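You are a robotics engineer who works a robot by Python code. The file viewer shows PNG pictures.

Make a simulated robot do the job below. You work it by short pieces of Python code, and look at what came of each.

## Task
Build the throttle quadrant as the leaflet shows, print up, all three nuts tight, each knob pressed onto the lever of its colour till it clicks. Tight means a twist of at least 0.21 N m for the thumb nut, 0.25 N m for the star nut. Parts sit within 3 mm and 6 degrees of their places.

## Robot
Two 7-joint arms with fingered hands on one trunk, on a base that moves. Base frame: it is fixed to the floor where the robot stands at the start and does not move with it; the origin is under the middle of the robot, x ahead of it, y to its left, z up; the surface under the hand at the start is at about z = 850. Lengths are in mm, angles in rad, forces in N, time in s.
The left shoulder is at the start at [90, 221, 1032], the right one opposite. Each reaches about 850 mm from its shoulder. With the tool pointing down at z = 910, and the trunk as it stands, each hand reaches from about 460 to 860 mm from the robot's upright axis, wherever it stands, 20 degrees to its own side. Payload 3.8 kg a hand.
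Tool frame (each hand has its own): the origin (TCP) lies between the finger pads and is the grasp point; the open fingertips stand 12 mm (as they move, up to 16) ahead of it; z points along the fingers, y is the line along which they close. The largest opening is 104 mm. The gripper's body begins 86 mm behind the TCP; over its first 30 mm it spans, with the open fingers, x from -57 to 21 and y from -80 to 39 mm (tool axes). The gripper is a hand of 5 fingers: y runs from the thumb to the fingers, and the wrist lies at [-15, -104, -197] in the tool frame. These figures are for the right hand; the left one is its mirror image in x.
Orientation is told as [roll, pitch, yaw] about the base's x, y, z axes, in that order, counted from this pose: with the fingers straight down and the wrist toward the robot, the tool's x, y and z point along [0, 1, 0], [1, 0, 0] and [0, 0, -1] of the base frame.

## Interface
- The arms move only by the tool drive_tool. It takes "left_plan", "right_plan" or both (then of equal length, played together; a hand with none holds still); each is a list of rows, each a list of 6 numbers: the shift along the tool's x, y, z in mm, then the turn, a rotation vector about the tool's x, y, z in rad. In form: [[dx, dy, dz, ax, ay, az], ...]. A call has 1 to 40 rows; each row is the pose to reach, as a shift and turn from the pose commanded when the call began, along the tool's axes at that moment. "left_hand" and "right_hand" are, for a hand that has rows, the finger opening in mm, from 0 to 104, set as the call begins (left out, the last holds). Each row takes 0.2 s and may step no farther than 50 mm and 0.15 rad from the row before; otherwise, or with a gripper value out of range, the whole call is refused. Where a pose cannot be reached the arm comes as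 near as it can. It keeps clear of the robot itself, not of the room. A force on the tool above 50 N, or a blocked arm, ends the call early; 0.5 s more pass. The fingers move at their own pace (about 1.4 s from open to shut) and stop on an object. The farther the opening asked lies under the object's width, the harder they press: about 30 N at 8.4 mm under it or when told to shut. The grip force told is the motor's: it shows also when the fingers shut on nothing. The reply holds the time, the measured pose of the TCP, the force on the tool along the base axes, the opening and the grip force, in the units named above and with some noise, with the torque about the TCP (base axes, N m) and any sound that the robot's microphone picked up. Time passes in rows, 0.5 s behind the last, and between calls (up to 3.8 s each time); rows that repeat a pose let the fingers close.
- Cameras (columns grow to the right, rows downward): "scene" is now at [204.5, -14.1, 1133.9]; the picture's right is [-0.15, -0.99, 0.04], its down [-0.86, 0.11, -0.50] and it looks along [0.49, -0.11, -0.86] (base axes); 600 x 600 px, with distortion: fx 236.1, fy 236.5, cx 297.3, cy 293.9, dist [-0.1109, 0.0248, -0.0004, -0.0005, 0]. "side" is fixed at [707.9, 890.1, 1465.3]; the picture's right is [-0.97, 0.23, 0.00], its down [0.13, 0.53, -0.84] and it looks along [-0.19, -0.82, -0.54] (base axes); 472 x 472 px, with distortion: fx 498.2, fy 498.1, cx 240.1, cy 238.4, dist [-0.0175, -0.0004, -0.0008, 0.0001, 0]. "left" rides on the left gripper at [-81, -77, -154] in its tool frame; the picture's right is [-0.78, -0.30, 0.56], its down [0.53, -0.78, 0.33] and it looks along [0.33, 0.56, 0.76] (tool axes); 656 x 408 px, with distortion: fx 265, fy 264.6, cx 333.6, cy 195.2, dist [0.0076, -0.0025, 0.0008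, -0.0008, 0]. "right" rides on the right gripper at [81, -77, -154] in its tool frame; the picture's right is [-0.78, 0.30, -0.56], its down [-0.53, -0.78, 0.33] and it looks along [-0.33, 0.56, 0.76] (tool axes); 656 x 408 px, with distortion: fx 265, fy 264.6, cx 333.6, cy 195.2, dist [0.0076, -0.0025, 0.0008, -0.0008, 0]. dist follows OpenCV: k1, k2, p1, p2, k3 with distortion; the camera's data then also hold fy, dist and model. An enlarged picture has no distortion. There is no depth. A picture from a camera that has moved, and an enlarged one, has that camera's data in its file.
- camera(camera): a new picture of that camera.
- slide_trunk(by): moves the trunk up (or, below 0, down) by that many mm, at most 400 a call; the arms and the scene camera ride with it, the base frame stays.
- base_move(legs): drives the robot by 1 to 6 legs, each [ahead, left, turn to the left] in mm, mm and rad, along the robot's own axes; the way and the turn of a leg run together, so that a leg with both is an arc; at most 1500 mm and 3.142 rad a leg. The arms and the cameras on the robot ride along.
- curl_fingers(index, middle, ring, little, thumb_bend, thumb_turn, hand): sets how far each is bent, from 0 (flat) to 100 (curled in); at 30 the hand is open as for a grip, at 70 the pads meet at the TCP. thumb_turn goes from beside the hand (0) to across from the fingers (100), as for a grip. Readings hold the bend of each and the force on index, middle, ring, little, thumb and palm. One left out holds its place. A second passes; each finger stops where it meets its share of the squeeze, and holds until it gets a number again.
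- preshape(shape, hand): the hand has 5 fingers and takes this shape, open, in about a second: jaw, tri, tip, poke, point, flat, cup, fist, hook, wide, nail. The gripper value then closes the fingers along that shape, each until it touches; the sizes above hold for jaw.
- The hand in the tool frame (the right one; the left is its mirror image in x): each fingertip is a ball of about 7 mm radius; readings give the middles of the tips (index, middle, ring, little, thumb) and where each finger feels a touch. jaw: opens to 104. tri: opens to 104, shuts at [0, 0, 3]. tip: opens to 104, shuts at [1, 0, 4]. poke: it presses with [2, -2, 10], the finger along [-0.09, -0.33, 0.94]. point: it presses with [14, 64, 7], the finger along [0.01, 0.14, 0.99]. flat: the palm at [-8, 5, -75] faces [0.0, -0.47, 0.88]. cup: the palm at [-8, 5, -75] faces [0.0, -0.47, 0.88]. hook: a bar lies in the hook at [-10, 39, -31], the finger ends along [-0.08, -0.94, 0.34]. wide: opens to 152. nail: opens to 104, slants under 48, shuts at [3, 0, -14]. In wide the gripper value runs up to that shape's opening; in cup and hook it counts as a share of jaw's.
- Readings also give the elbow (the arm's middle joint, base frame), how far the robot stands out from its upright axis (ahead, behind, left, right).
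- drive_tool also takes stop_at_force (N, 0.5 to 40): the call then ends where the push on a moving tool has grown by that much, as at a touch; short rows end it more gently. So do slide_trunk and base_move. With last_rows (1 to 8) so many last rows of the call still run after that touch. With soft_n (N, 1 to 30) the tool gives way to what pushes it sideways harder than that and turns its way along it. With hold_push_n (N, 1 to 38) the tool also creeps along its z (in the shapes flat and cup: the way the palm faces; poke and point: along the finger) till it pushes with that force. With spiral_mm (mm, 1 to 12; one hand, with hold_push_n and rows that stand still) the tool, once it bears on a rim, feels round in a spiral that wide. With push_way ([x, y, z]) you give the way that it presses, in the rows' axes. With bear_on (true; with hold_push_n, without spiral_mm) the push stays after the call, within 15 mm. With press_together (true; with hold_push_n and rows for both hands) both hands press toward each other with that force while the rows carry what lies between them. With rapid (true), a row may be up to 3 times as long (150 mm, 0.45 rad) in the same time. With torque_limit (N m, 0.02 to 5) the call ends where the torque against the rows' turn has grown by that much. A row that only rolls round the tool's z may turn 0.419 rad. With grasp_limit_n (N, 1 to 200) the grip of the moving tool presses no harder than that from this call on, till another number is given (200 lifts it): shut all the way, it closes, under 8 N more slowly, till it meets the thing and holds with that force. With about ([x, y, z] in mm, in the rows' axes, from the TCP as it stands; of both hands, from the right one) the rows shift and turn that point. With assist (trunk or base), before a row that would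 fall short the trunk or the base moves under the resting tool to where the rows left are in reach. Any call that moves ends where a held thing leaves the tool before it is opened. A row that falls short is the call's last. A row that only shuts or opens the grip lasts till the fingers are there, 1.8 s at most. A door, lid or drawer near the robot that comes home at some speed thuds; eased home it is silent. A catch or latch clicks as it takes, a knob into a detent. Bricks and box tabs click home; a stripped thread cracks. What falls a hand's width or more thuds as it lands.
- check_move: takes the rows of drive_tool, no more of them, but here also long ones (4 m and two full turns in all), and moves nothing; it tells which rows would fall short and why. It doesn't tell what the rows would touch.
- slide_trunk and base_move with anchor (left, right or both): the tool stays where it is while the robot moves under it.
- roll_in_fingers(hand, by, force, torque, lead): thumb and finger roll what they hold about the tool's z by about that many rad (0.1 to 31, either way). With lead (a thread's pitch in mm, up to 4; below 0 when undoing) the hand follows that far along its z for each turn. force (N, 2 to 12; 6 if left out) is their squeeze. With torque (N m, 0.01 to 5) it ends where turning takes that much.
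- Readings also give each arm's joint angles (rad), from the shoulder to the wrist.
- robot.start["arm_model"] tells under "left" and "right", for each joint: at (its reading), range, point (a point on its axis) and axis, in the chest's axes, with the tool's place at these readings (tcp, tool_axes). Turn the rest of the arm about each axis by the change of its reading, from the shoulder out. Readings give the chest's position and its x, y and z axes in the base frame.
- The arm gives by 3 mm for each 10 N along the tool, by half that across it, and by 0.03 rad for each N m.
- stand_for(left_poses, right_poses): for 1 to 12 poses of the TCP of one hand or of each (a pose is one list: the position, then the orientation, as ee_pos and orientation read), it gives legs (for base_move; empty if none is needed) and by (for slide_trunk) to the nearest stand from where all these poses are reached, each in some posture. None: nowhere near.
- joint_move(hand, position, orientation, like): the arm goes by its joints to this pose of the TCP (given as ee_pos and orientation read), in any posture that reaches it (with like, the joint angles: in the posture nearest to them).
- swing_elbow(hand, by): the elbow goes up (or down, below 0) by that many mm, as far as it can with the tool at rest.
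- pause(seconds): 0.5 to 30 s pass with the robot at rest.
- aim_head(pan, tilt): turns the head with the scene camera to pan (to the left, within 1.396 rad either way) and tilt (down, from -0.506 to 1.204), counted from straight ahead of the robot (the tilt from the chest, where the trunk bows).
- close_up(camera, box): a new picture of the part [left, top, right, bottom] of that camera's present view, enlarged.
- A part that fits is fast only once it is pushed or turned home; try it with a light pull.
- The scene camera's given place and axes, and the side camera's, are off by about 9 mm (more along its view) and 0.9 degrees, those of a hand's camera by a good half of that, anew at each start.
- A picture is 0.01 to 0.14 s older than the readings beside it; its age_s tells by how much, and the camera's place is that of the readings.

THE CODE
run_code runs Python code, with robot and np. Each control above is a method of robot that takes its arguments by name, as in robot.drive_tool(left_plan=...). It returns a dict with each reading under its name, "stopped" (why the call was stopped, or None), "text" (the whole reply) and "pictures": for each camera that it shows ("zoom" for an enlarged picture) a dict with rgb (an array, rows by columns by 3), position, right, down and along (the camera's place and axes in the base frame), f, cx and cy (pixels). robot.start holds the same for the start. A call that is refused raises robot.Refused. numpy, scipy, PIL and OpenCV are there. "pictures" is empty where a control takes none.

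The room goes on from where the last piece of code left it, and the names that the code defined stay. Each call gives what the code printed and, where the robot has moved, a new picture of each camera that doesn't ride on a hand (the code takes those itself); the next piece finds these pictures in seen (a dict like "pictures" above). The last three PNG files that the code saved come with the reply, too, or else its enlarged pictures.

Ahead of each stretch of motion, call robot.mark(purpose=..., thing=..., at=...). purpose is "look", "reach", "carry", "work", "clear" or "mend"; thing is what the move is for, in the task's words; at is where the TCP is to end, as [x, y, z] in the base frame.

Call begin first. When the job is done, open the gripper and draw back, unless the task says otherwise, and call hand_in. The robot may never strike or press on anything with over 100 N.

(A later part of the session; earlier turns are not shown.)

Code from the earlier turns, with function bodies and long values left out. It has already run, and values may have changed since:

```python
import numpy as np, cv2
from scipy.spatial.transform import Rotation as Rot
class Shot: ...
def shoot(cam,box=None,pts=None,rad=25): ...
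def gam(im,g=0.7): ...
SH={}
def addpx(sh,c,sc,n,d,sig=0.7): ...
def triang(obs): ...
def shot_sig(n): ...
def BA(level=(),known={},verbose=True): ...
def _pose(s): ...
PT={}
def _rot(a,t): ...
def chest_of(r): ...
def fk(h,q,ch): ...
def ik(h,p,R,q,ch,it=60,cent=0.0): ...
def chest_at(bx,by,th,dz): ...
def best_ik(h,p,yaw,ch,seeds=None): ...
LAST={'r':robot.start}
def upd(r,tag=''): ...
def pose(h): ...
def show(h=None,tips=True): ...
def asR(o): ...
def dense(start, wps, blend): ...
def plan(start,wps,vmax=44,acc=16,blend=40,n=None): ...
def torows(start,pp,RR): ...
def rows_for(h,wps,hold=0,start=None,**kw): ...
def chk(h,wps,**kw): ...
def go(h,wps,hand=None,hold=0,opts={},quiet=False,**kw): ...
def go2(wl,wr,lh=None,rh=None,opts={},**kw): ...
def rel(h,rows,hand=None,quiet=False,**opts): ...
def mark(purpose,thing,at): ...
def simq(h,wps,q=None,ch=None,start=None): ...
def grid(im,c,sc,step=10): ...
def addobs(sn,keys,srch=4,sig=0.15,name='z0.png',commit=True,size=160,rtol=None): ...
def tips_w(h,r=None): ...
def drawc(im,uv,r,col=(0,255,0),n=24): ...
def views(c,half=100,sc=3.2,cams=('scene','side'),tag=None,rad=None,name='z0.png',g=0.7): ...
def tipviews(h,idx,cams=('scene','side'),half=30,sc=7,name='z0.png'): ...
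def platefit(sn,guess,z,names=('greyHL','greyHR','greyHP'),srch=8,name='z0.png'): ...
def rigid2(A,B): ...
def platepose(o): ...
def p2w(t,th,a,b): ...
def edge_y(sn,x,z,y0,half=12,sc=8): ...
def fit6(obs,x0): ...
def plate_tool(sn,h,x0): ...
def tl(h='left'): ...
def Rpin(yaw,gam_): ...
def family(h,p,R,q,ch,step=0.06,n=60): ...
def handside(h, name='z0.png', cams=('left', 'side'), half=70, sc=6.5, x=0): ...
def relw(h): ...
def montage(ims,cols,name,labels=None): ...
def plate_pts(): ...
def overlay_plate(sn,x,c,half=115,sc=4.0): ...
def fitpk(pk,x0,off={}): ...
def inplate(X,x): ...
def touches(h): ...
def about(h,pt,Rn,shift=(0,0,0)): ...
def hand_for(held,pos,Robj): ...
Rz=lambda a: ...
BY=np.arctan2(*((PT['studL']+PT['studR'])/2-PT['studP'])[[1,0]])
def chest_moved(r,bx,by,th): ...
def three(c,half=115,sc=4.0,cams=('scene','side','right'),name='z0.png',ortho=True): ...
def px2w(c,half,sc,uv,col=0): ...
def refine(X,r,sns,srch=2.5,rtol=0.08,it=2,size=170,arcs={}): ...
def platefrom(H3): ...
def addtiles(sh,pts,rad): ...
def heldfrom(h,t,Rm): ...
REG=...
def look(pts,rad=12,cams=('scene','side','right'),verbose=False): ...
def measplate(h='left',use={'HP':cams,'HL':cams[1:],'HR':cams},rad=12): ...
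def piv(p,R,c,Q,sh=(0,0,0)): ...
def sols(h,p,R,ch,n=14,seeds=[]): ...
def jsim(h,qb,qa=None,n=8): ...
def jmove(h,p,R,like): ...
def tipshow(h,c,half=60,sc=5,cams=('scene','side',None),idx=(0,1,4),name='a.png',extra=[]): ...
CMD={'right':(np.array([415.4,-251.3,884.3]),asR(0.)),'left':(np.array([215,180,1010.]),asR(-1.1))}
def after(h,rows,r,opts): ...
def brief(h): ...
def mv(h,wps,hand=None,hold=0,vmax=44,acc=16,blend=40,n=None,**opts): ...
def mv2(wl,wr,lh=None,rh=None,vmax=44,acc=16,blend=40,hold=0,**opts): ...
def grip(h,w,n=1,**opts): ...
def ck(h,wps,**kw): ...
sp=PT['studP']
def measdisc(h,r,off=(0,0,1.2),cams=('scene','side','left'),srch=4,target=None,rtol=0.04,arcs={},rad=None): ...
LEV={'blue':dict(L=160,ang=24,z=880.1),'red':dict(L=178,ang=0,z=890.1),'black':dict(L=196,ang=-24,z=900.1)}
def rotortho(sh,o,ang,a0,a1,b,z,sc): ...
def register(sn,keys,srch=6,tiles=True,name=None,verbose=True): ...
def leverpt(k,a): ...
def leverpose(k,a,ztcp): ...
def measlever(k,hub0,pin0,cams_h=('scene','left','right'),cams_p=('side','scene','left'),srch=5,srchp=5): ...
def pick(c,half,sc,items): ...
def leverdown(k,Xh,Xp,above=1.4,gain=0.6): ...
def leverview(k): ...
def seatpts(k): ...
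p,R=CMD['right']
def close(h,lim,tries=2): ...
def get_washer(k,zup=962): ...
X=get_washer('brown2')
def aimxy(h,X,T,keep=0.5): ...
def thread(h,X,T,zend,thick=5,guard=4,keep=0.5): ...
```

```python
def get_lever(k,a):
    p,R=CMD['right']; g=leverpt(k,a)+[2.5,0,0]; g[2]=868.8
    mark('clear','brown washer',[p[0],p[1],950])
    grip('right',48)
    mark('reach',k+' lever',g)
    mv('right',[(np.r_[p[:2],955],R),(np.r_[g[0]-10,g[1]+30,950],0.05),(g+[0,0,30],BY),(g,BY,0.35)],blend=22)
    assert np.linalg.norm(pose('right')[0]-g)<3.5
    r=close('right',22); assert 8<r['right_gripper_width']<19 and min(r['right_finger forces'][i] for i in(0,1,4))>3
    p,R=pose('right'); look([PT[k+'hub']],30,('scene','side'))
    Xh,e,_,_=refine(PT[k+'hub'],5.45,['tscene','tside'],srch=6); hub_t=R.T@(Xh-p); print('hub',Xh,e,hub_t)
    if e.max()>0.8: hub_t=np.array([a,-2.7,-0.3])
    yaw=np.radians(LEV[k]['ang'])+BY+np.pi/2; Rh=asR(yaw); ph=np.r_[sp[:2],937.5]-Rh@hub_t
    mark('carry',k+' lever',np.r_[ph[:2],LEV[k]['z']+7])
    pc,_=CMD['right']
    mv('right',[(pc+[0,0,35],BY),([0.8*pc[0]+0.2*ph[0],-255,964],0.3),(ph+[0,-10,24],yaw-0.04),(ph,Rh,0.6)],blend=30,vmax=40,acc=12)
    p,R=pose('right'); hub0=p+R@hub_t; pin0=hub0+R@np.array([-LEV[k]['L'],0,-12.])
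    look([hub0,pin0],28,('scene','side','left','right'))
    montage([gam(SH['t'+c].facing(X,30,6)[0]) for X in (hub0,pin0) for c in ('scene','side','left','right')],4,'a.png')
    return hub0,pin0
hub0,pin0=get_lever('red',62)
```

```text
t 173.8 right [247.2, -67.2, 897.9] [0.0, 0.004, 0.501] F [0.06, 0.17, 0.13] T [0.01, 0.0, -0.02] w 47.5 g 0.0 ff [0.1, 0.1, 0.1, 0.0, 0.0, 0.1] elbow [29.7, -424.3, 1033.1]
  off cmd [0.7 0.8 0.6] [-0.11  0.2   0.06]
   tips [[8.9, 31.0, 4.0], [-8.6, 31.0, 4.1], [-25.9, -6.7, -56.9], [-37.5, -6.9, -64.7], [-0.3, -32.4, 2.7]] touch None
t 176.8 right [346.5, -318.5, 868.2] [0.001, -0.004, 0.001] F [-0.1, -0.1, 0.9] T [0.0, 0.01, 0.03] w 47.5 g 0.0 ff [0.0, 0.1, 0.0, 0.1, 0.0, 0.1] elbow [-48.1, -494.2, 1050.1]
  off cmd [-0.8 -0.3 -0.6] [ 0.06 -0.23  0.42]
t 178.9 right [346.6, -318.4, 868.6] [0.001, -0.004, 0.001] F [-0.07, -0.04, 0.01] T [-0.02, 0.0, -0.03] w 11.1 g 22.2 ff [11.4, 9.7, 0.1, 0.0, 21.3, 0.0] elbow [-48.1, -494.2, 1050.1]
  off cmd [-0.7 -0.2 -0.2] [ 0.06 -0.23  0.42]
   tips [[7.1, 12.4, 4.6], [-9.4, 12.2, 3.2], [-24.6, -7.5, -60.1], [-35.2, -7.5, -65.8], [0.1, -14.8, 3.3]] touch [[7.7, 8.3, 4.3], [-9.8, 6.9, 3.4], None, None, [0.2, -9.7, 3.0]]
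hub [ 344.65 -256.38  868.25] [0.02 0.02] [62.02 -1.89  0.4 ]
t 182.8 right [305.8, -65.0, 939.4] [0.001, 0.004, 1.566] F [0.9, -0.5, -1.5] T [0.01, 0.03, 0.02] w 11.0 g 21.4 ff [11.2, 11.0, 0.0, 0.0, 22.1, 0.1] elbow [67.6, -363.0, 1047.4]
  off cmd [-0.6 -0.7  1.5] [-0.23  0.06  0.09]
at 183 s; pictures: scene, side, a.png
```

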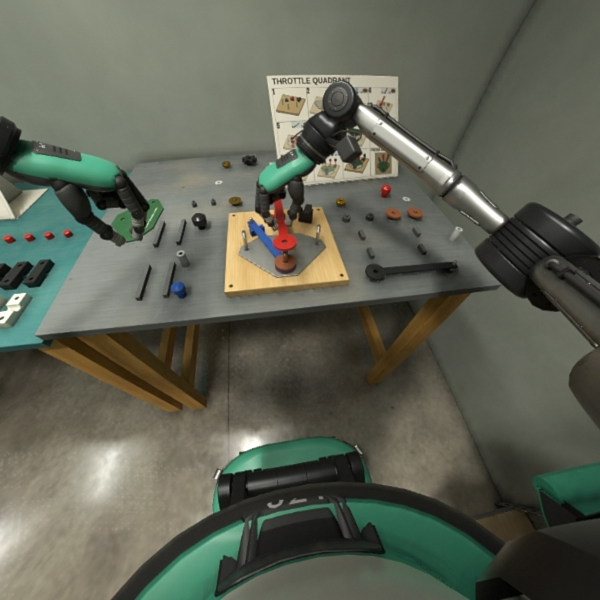

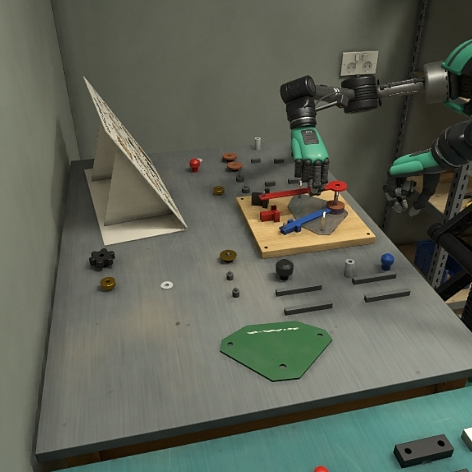

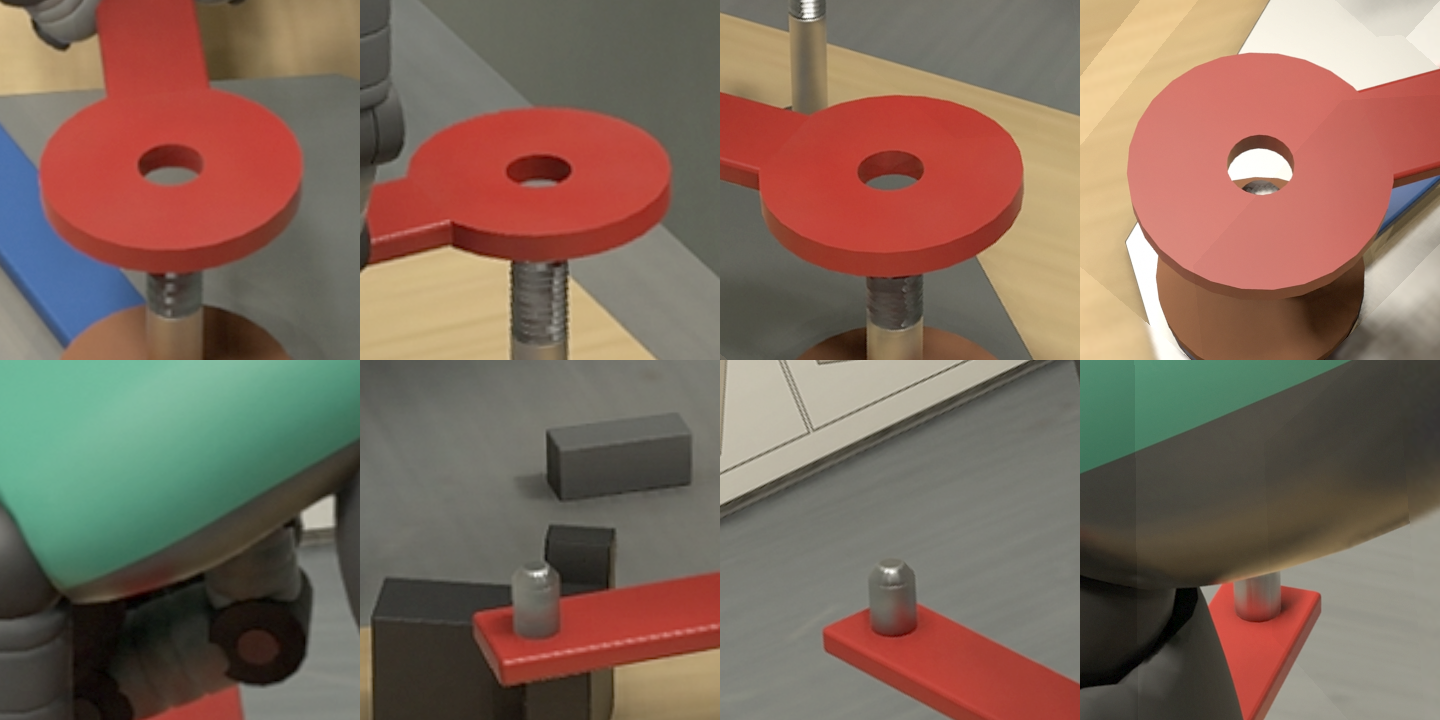

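```python
pin1,e=pick(pin0,30,6,[('tside',(536,566)),('tleft',(892,565))]); print(pin1,e)
Xh,Xp=measlever('red',hub0+[0.5,0.8,2],pin1,cams_h=('scene','side','left','right'),cams_p=('side','left'),srch=3,srchp=1.5)
```

```text
[422.6  -66.52 946.27] [0.18 0.18]
hub [244.67 -65.2  941.63] [0.12 0.02 0.05 0.08] off [ 0.33  0.58 13.57] 
pin [422.69 -65.95 946.27] [0.4 0.4] len 178.0 ang 0.12 pin rise-12 -7.4
at 183 s; pictures: a.png
```

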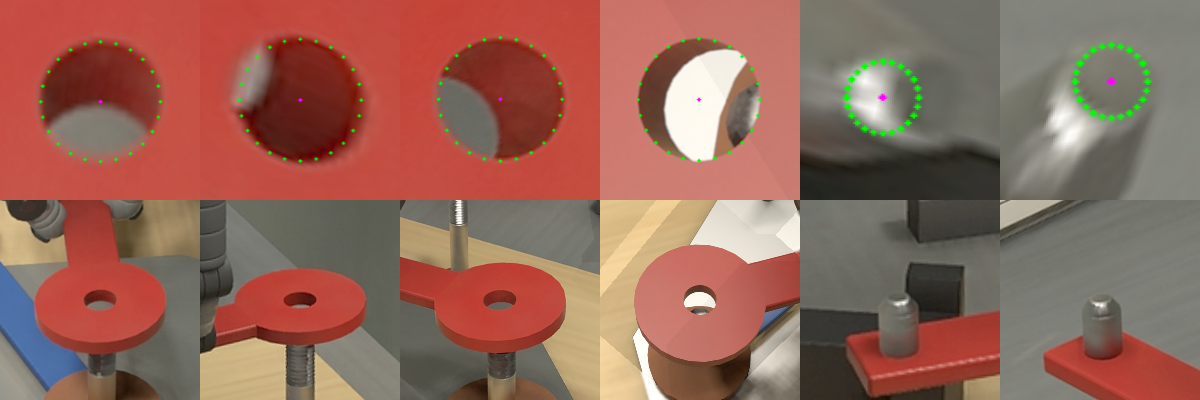

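```python
def leverdown(k,Xh,Xp,above=1.4,lev=0.5):
    l=LEV[k]; an=np.radians(l['ang'])+BY; d=Xp-Xh; pc,Rc=CMD['right']; pm,Rm=pose('right')
    pitch=np.arctan2(d[2]-12,np.hypot(*d[:2]))*lev; dy=(an-np.arctan2(d[1],d[0]))+0.5*Rot.from_matrix(Rm@Rc.T).as_rotvec()[2]
    Hc=pc+Rc@(Rm.T@(Xh-pm)); xy=sp[:2]-0.5*(Xh-Hc)[:2]
    Q1=Rz(dy); Q2=Rot.from_rotvec(np.array([-np.sin(an),np.cos(an),0])*pitch).as_matrix()@Q1
    def W(z,Q,v): return (np.r_[xy,z]+Q@(pc-Hc),Q@Rc,v)
    return [W(min(Hc[2]-1,936),Q1,0.7),W(928,Q1,0.5),W(917,Q2,1),W(l['z']+5+above,Q2,1)]
w=leverdown('red',Xh,Xp); print([x[0] for x in w])
mv('right',w,vmax=5,acc=3,blend=1,stop_at_force=4)
leverview('red')
```

```text
[array([305.76, -65.35, 933.83]), array([305.76, -65.35, 925.83]), array([305.79, -65.35, 916.09]), array([305.79, -65.35, 895.59])]
t 185.1 right [305.0, -65.3, 921.3] [-0.02, -0.002, 1.565] F [0.6, 0.1, -0.6] T [-0.01, -0.05, -0.04] w 11.0 g 21.9 ff [9.2, 12.5, 0.0, 0.1, 21.3, 0.0] elbow [63.9, -368.7, 1043.1]
  STOPPED: stopped in row 9 (right hand): the force on the tool changed by as much as was asked; the commanded pose now lies on the row's line, as far along as the tool got
  > stopped in row 9 (right hand): the force on the tool changed by as much as was asked; the commanded pose now lies on the row's line, as far along as the tool got
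  (cmd reset; off [-0.8  0.1 25.7] )
at 185 s; pictures: scene, side, a.png
```

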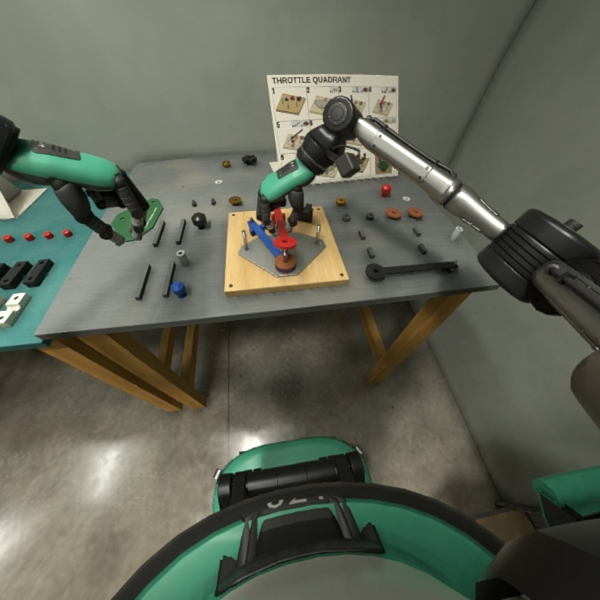

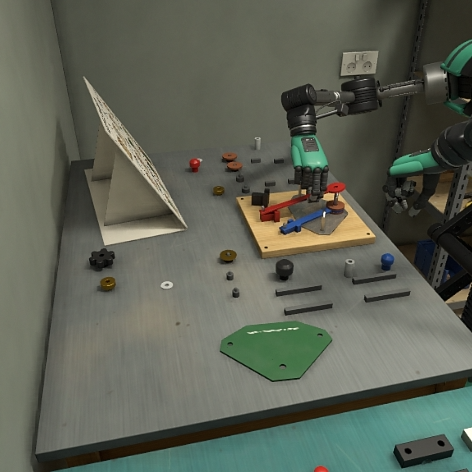

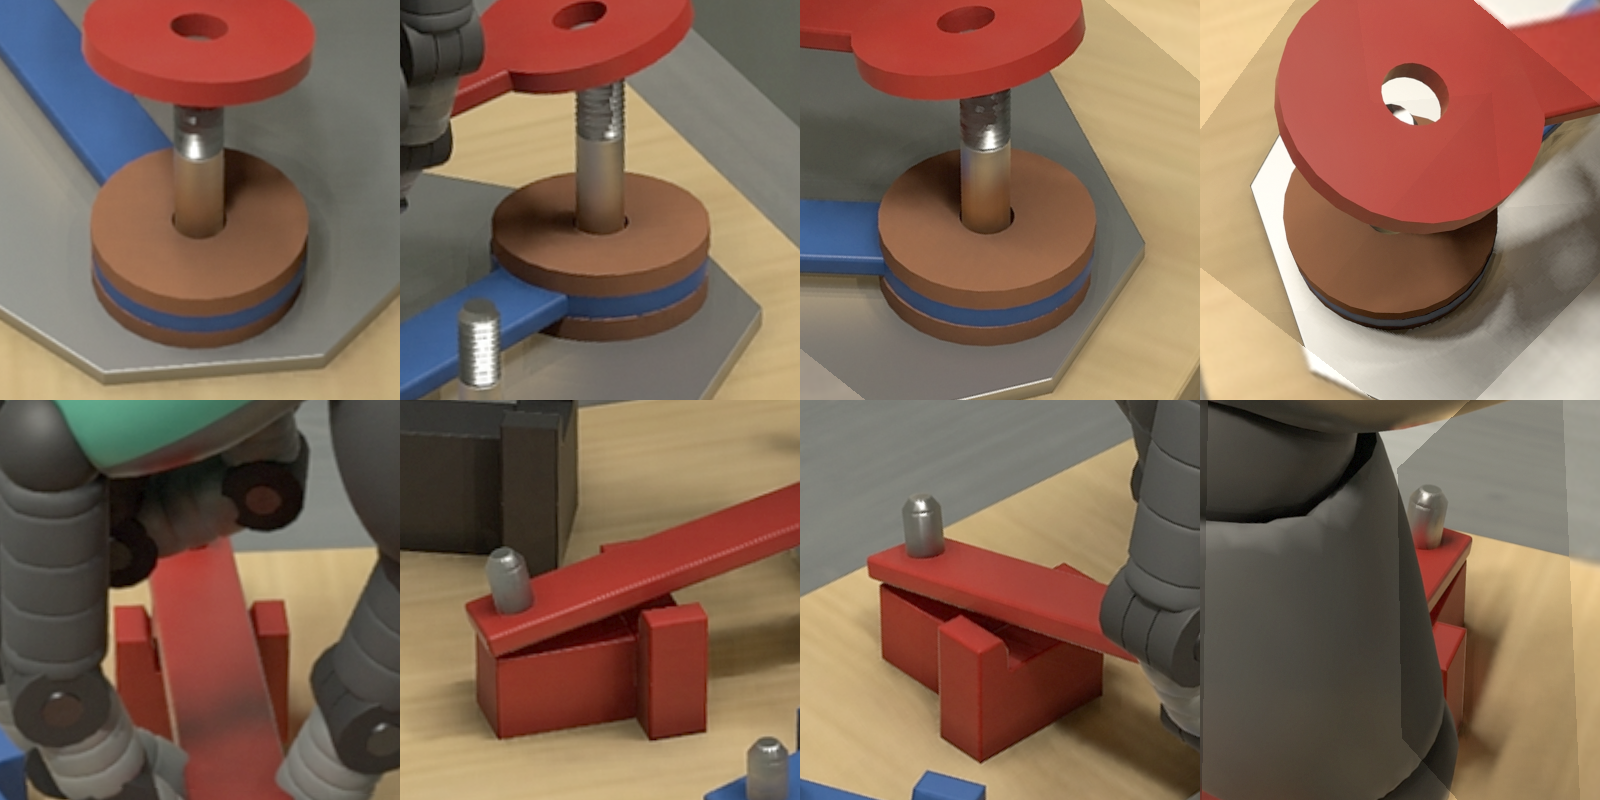

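```python
h_,e_,pin_,an=seatpts('red')
pin1,e=pick(e_,40,5,[('tside',(502,552)),('tleft',(921,497)),('tright',(1428,488))]); print(pin1,e)
Xh,Xp=measlever('red',np.array([247,-66,934.]),pin1,cams_h=('scene','side','left','right'),cams_p=('side','left','right'),srch=4,srchp=1.5)
print(LAST['r']['right_fingertips'],LAST['r']['right_touch'])
```

```text
[424.94 -65.56 909.57] [0.49 1.16 1.33]
hub [248.33 -66.03 936.63] [0.39 0.3  0.19 0.39] off [ 3.98 -0.25  8.57] 
pin [424.12 -67.64 908.61] [0.26 0.43 0.22] len 175.8 ang -0.16 pin rise-12 -40.0
[[7.2, 10.6, 4.2], [-11.8, 12.1, 4.5], [-24.7, -4.8, -65.2], [-36.9, -4.7, -70.0], [-2.5, -14.7, 3.1]] [[5.7, 7.9, 0.4], [-10.0, 7.9, 3.9], None, None, [-2.9, -9.8, 1.7]]
at 185 s; pictures: a.png
```

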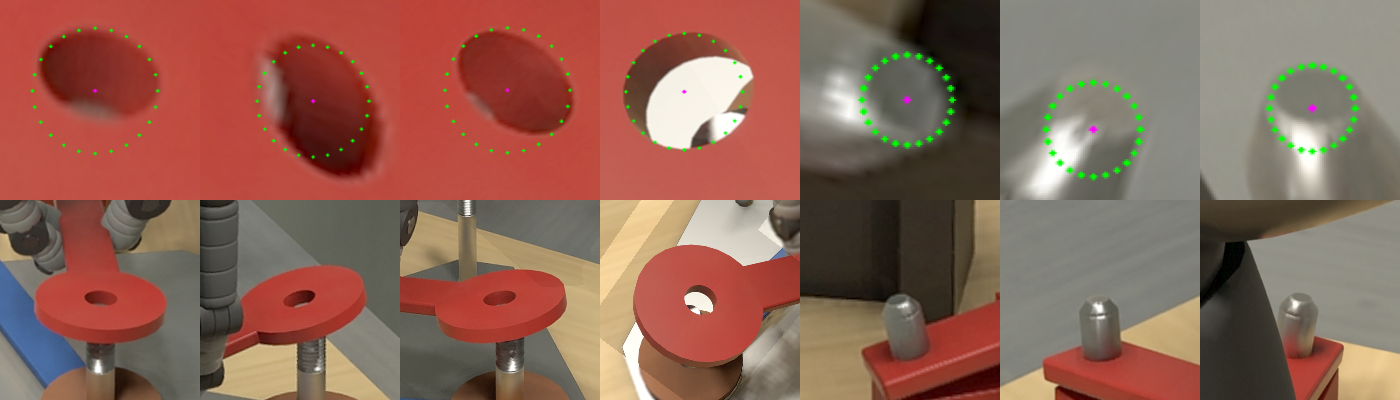

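```python
mark('mend','red lever',[305,-65,897])
def leverframe(Xh,Xp,L):
    d=Xp-Xh; yaw=np.arctan2(d[1],d[0]); pitch=-(np.arctan2(d[2],np.hypot(*d[:2]))-np.arctan2(12,L)); return yaw,pitch
yaw,pit=leverframe(Xh,Xp,178); print(np.degrees([yaw,pit]))
def leverto(k,Xh,Xp,ztop,droop=1.0,dxy=(0,0),keep=0.5):
    l=LEV[k]; an=np.radians(l['ang'])+BY; yaw,pit=leverframe(Xh,Xp,l['L']); pc,Rc=CMD['right']; pm,Rm=pose('right')
    Hc=pc+Rc@(Rm.T@(Xh-pm)); xy=sp[:2]-keep*(Xh-Hc)[:2]+dxy
    Q=Rot.from_rotvec(-np.array([-np.sin(an),np.cos(an),0])*(pit-np.radians(droop))).as_matrix()@Rz(an-yaw+(1-keep)*Rot.from_matrix(Rm@Rc.T).as_rotvec()[2])
    return np.r_[xy,ztop]+Q@(pc-Hc),Q@Rc
def inhand(h,*Xs):
    p,R=pose(h); return [R.T@(X-p) for X in Xs]
def fromhand(h,*ts):
    p,R=pose(h); return [p+R@t for t in ts]
ts=inhand('right',Xh,Xp)
w=leverto('red',Xh,Xp,936.5,droop=0.5)
mv('right',[(w[0]+[0,0,2],w[1]),w],vmax=14,acc=6,blend=4)
hub0,pin0=fromhand('right',*ts)
Xh,Xp=measlever('red',hub0,pin0,cams_h=('scene','side','left','right'),cams_p=('side','left'),srch=4,srchp=3)
```

```text
[-0.52 12.91]
t 187.2 right [303.2, -65.4, 933.2] [-0.239, 0.005, 1.565] F [-0.5, 0.7, 0.1] T [-0.02, -0.06, -0.03] w 6.2 g 10.2 ff [0.2, 0.1, 0.1, 0.1, 0.1, 0.0] elbow [48.5, -392.1, 1042.0]
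  off cmd [ 0.2 -0.5 -0.5] [-0.36 -0.13 -0.18]
hub [245.4  -65.12 935.83] [0.59 1.33 1.29 0.58] off [1.05 0.66 7.77] 
pin [419.18 -67.3  947.05] [0.35 0.35] len 173.8 ang -0.35 pin rise-12 -0.8
at 187 s; pictures: scene, side, a.png
```

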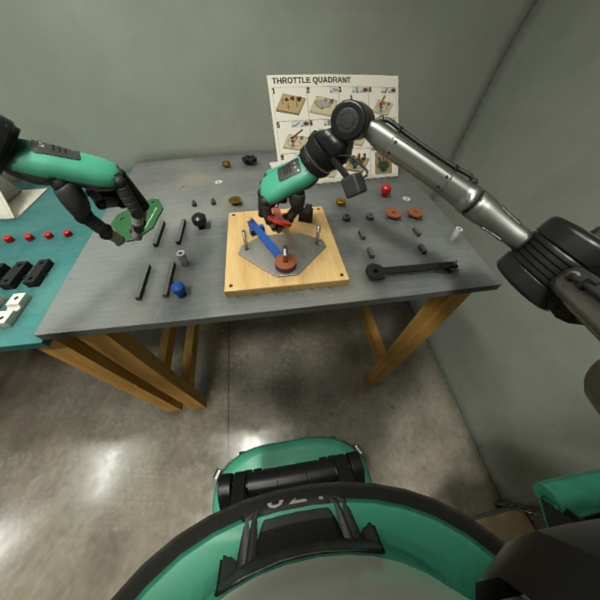

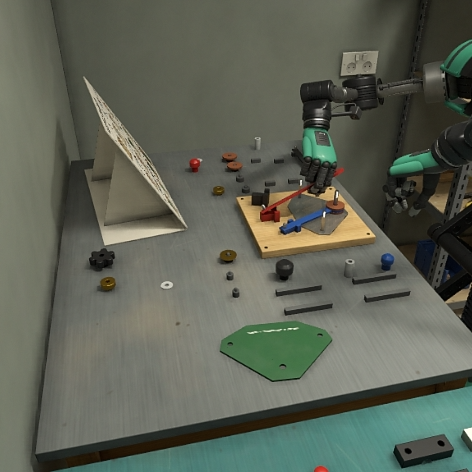

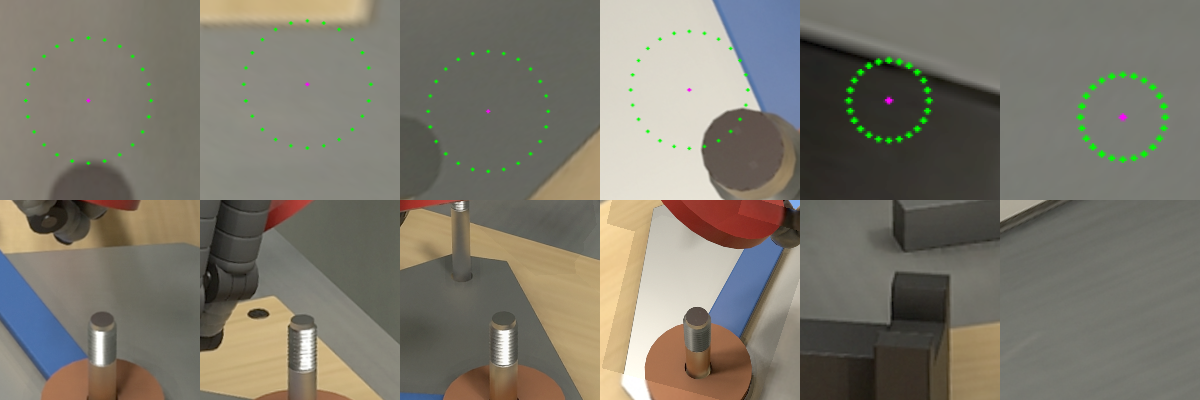

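```python
print(LAST['r']['text'])
c=np.array([335,-66,935.]); ims=[]
for cam in ('scene','side','left','right'):
    s=SH['t'+cam]=shoot(cam,pts=[c],rad=115); ims.append(gam(s.facing(c,115,3.9)[0]))
    if REG[cam]: register('t'+cam,REG[cam],verbose=False)
montage(ims,2,'a.png')
```

```text
t: 187.2
left_ee_pos: [217.3, 179.6, 1009.5]
left_orientation: [0.002, -0.004, -1.104]
left_ft_force: [0.5, 0.0, 0.9]
left_wrist_torque: [-0.01, 0.0, 0.0]
left_gripper_width: 10.4
left_grip_force: 0.1
left_shape: fingers
left_bend: [66.0, 67.0, 100.0, 100.0, 67.0, 100.0]
left_finger forces: [0.0, 0.0, 0.0, 0.0, 0.1, 0.1]
left_fingertips: [[-5.5, 12.9, 4.0], [10.9, 12.1, 2.9], [24.0, -10.8, -62.8], [36.5, -9.3, -66.9], [0.4, -12.1, 3.6]]
left_joint angles: [1.286, 1.166, -0.764, 1.953, 1.78, -1.377, -0.368]
left_elbow: [-70.0, 452.7, 1075.3]
right_ee_pos: [303.2, -65.4, 933.2]
right_orientation: [-0.239, 0.005, 1.565]
right_ft_force: [-0.5, 0.7, 0.1]
right_wrist_torque: [-0.02, -0.06, -0.03]
right_gripper_width: 6.2
right_grip_force: 10.2
right_shape: tri
right_bend: [71.0, 72.0, 100.0, 100.0, 69.0, 100.0]
right_finger forces: [0.2, 0.1, 0.1, 0.1, 0.1, 0.0]
right_fingertips: [[7.3, 5.3, 2.6], [-10.4, 1.9, 0.1], [-24.7, -4.8, -65.2], [-36.9, -4.7, -70.0], [1.1, -0.6, -1.0]]
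right_joint angles: [1.391, 0.614, -1.065, 1.618, 1.525, -1.232, -0.761]
right_elbow: [48.5, -392.1, 1042.0]
right joints allow a turn about the tool's z of: [3.316, -2.269]
trunk travel left (down, up): [-197.0, 259.0]
robot x, y, heading: [-256.9, -33.2, 0.004]
stands out: [602.0, 371.0, 558.0, 446.0]
chest position: [-234.5, -29.1, 1123.1]
chest axes: [[0.9844, 0.0031, -0.1759], [-0.0032, 1.0, -0.0001], [0.1759, 0.0006, 0.9844]]
head pan, tilt: [-0.154, 0.763]
at 187 s; pictures: a.png
```

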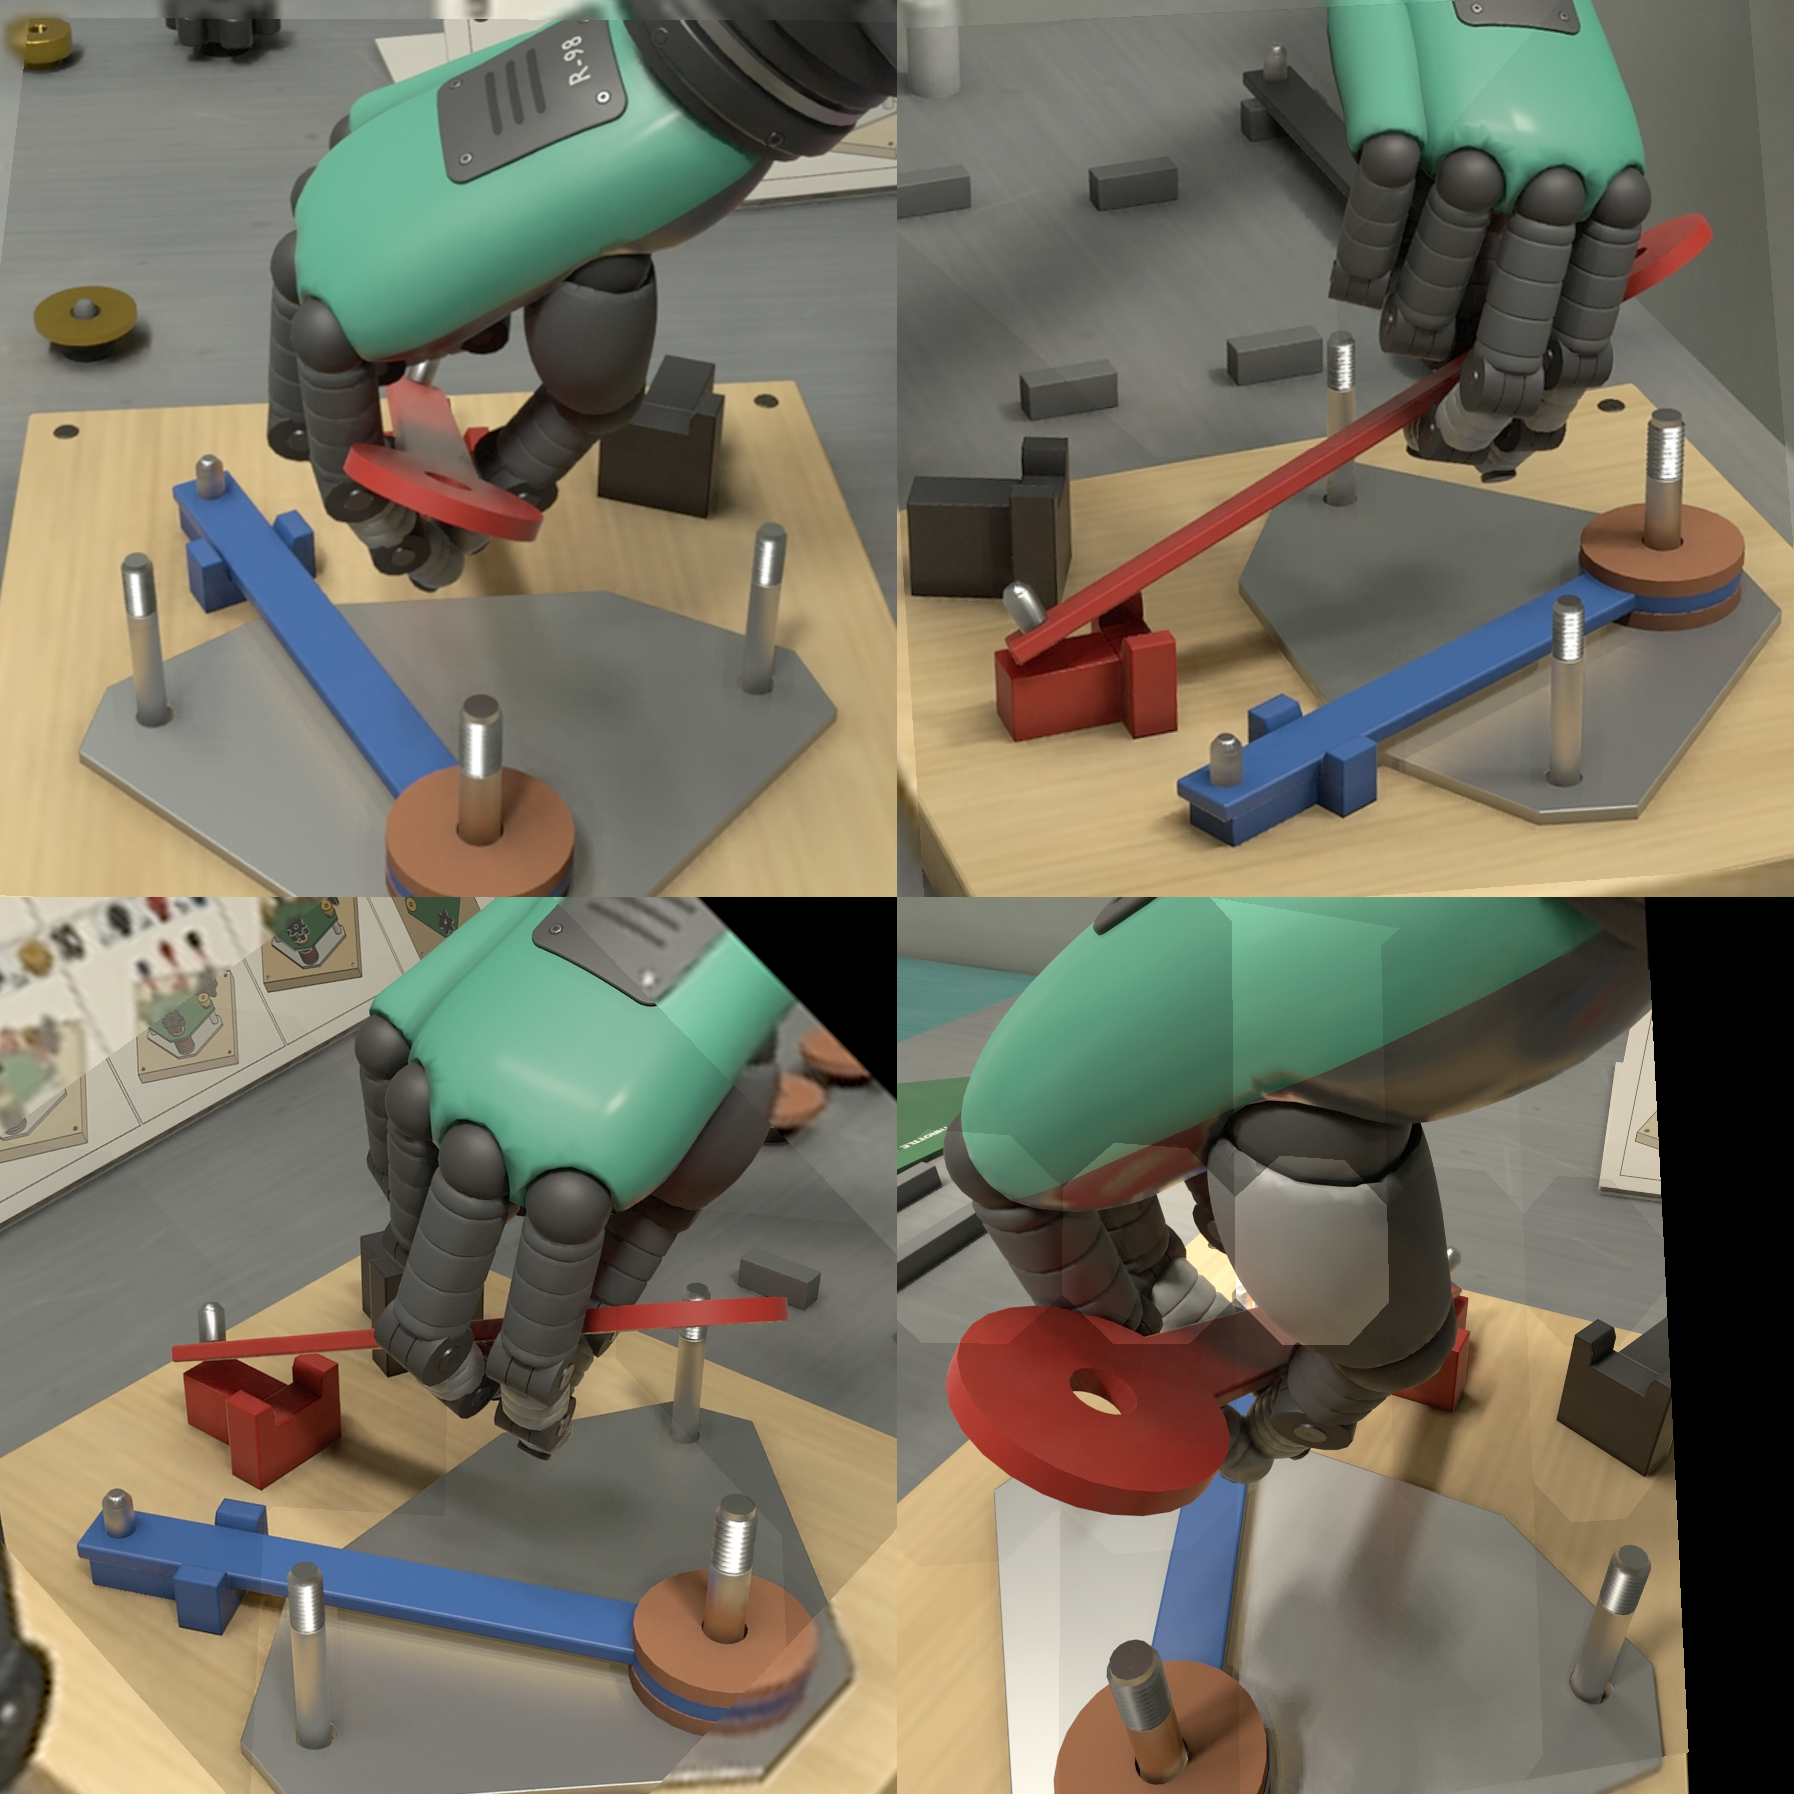

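```python
Xh,e=pick(c,115,3.9,[('tscene',(449,481)),('tright',(1103,1391)),('tside',(1636,256))]); print(Xh,e)
Xp,e=pick(c,115,3.9,[('tside',(1012,588)),('tleft',(211,1306)),('tright',(1453,1251))]); print(Xp,e,np.linalg.norm(Xp-Xh))
E1,e=pick(c,115,3.9,[('tside',(1017,663)),('tleft',(174,1361))]); print('end bottom left',E1,e)
E2,e=pick(c,115,3.9,[('tside',(1008,650)),('tleft',(173,1347))]); print('end top left',E2,e)
print(tips_w('right'))
ims=[]
for cam in ('scene','side','left','right'):
    ims.append(gam(SH['t'+cam].facing(np.array([305,-66,950.]),45,9)[0],0.55))
montage(ims,2,'a.png')
```

```text
[257.8  -59.36 979.53] [0.41 0.16 0.33]
[425.35 -66.04 911.72] [0.42 0.63 0.44] 180.87703905264618
end bottom left [428.42 -52.27 897.94] [0.4 0.4]
end top left [430.19 -53.86 901.26] [0.36 0.36]
[[ 296.75  -60.08  928.92]
 [ 313.34  -63.55  935.56]
 [ 311.74  -69.9  1002.42]
 [ 322.45  -69.83 1009.97]
 [ 301.89  -65.99  933.91]]
at 187 s; pictures: a.png
```

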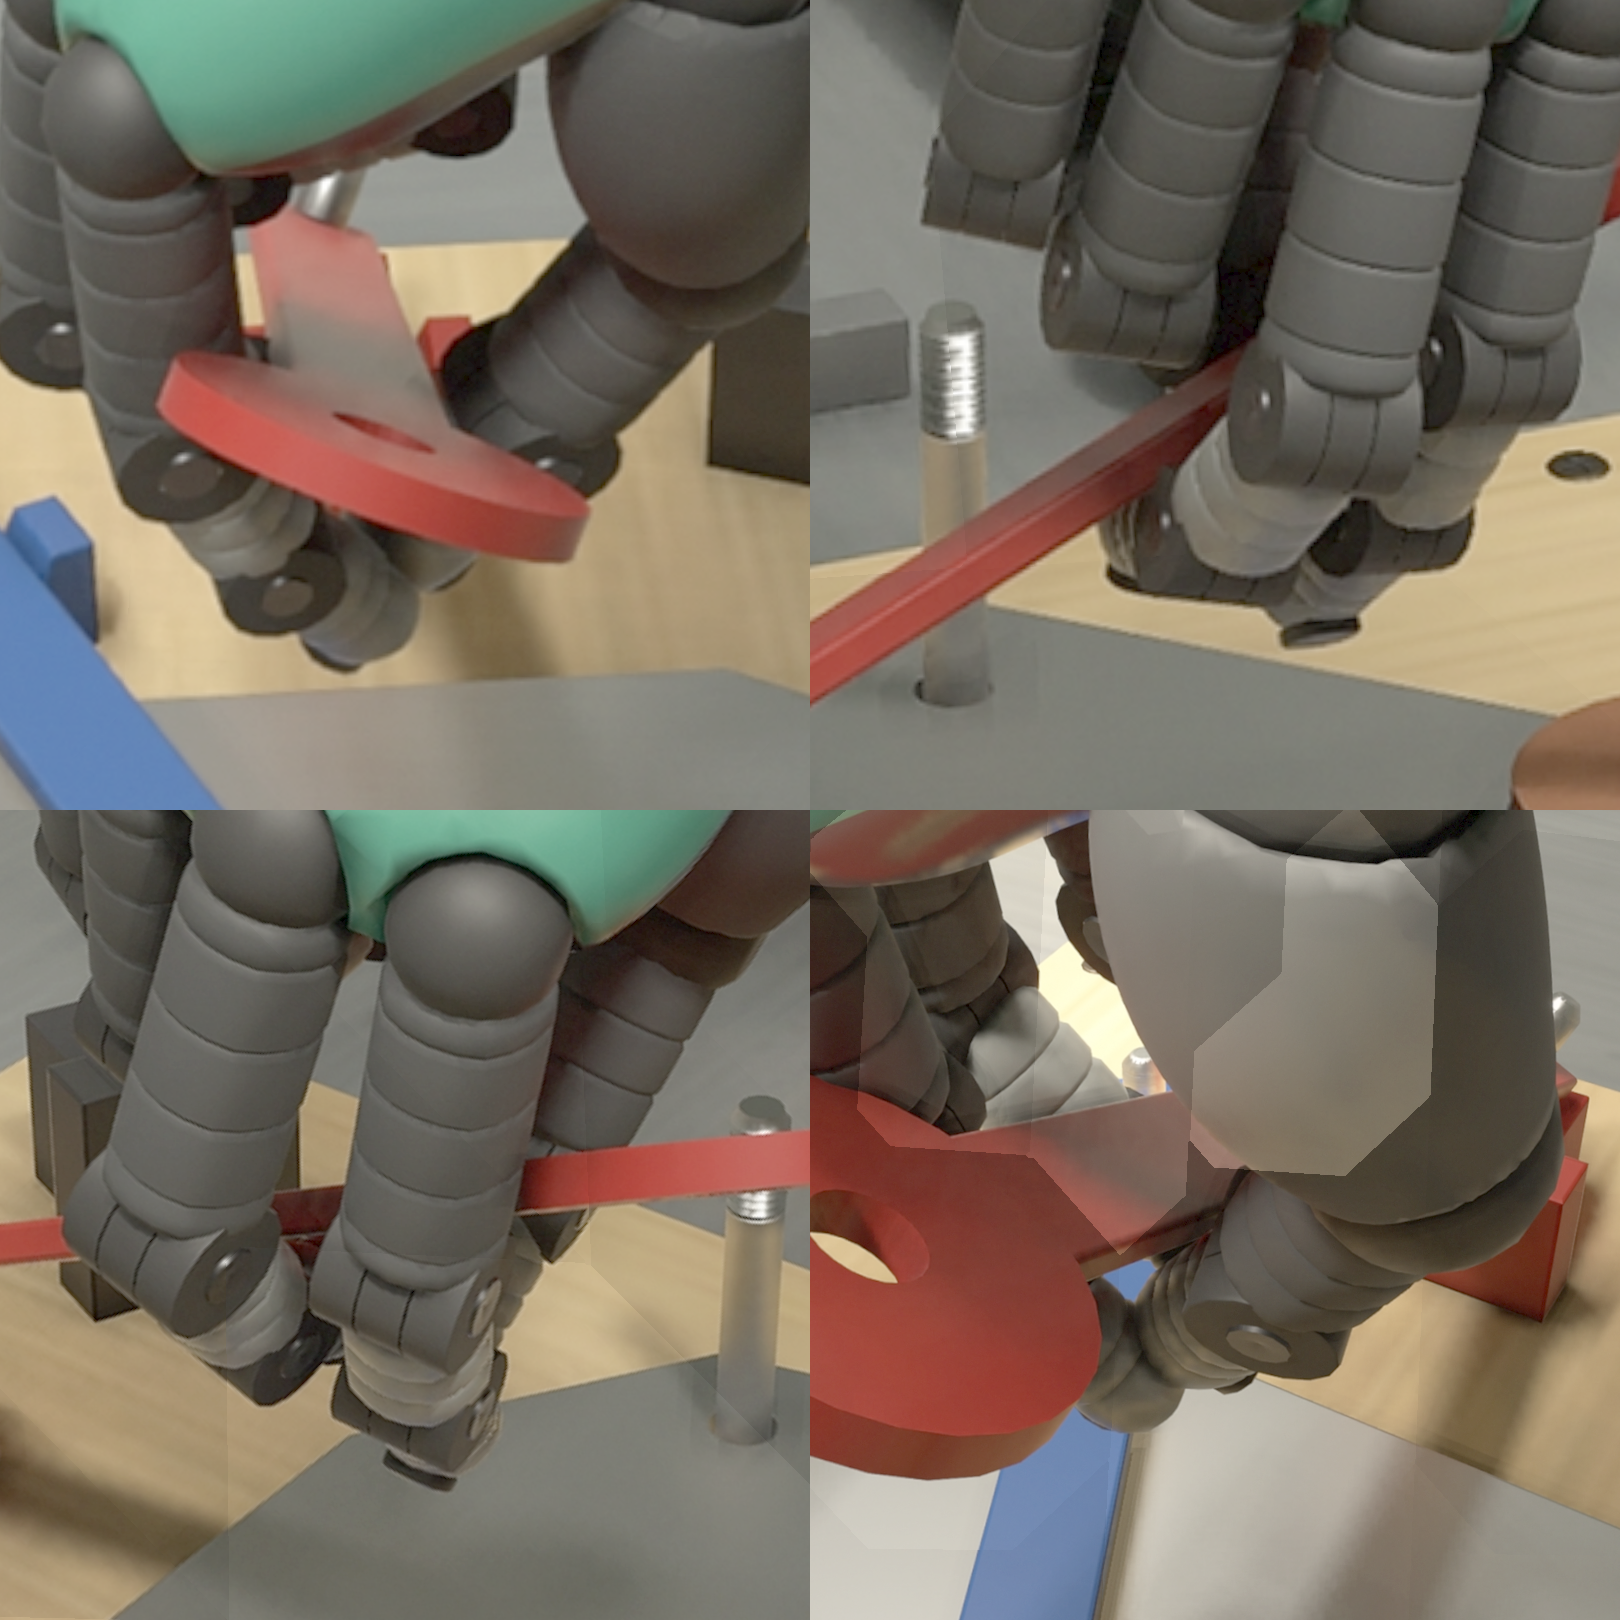

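```python
mark('mend','red lever',[331,-68,891])
pc,Rc=CMD['right']; Rv=asR(np.pi/2+BY)
half=Rot.from_matrix(Rc)*Rot.from_rotvec(0.6*Rot.from_matrix(Rc.T@Rv).as_rotvec())
mv('right',[([321,-67,912],half.as_matrix())],vmax=6,acc=3)
def quad(c,half=115,sc=3.9,cams=('scene','side','left','right'),name='a.png',reg=True,cols=2,g=0.7):
    ims=[]; c=np.array(c,float)
    for cam in cams:
        s=SH['t'+cam]=shoot(cam,pts=[c],rad=half)
        if reg and REG.get(cam): register('t'+cam,REG[cam],verbose=False)
        ims.append(gam(s.facing(c,half,sc)[0],g))
    montage(ims,cols,name); return c
c=quad([345,-66,920],115,3.2)
```

```text
t 189.5 right [322.0, -66.9, 910.9] [-0.093, -0.002, 1.566] F [0.4, -0.2, 0.5] T [0.01, -0.01, -0.05] w 0.8 g 9.8 ff [0.2, 0.0, 0.1, 0.0, 0.0, 0.0] elbow [63.9, -368.1, 1038.1]
  off cmd [ 1.   0.1 -1.1] [0.08 0.09 0.01]
tright err [ 1.02  2.2  -0.54] [ 0.32 -0.12 -0.21] {'FL': (0.7, 0.6), 'NL': (0.7, 0.0), 'brass': (1.4, 1.7), 'studL': (1.5, 0.6), 'studR': (1.9, 1.7)}
at 190 s; pictures: scene, side, a.png
```

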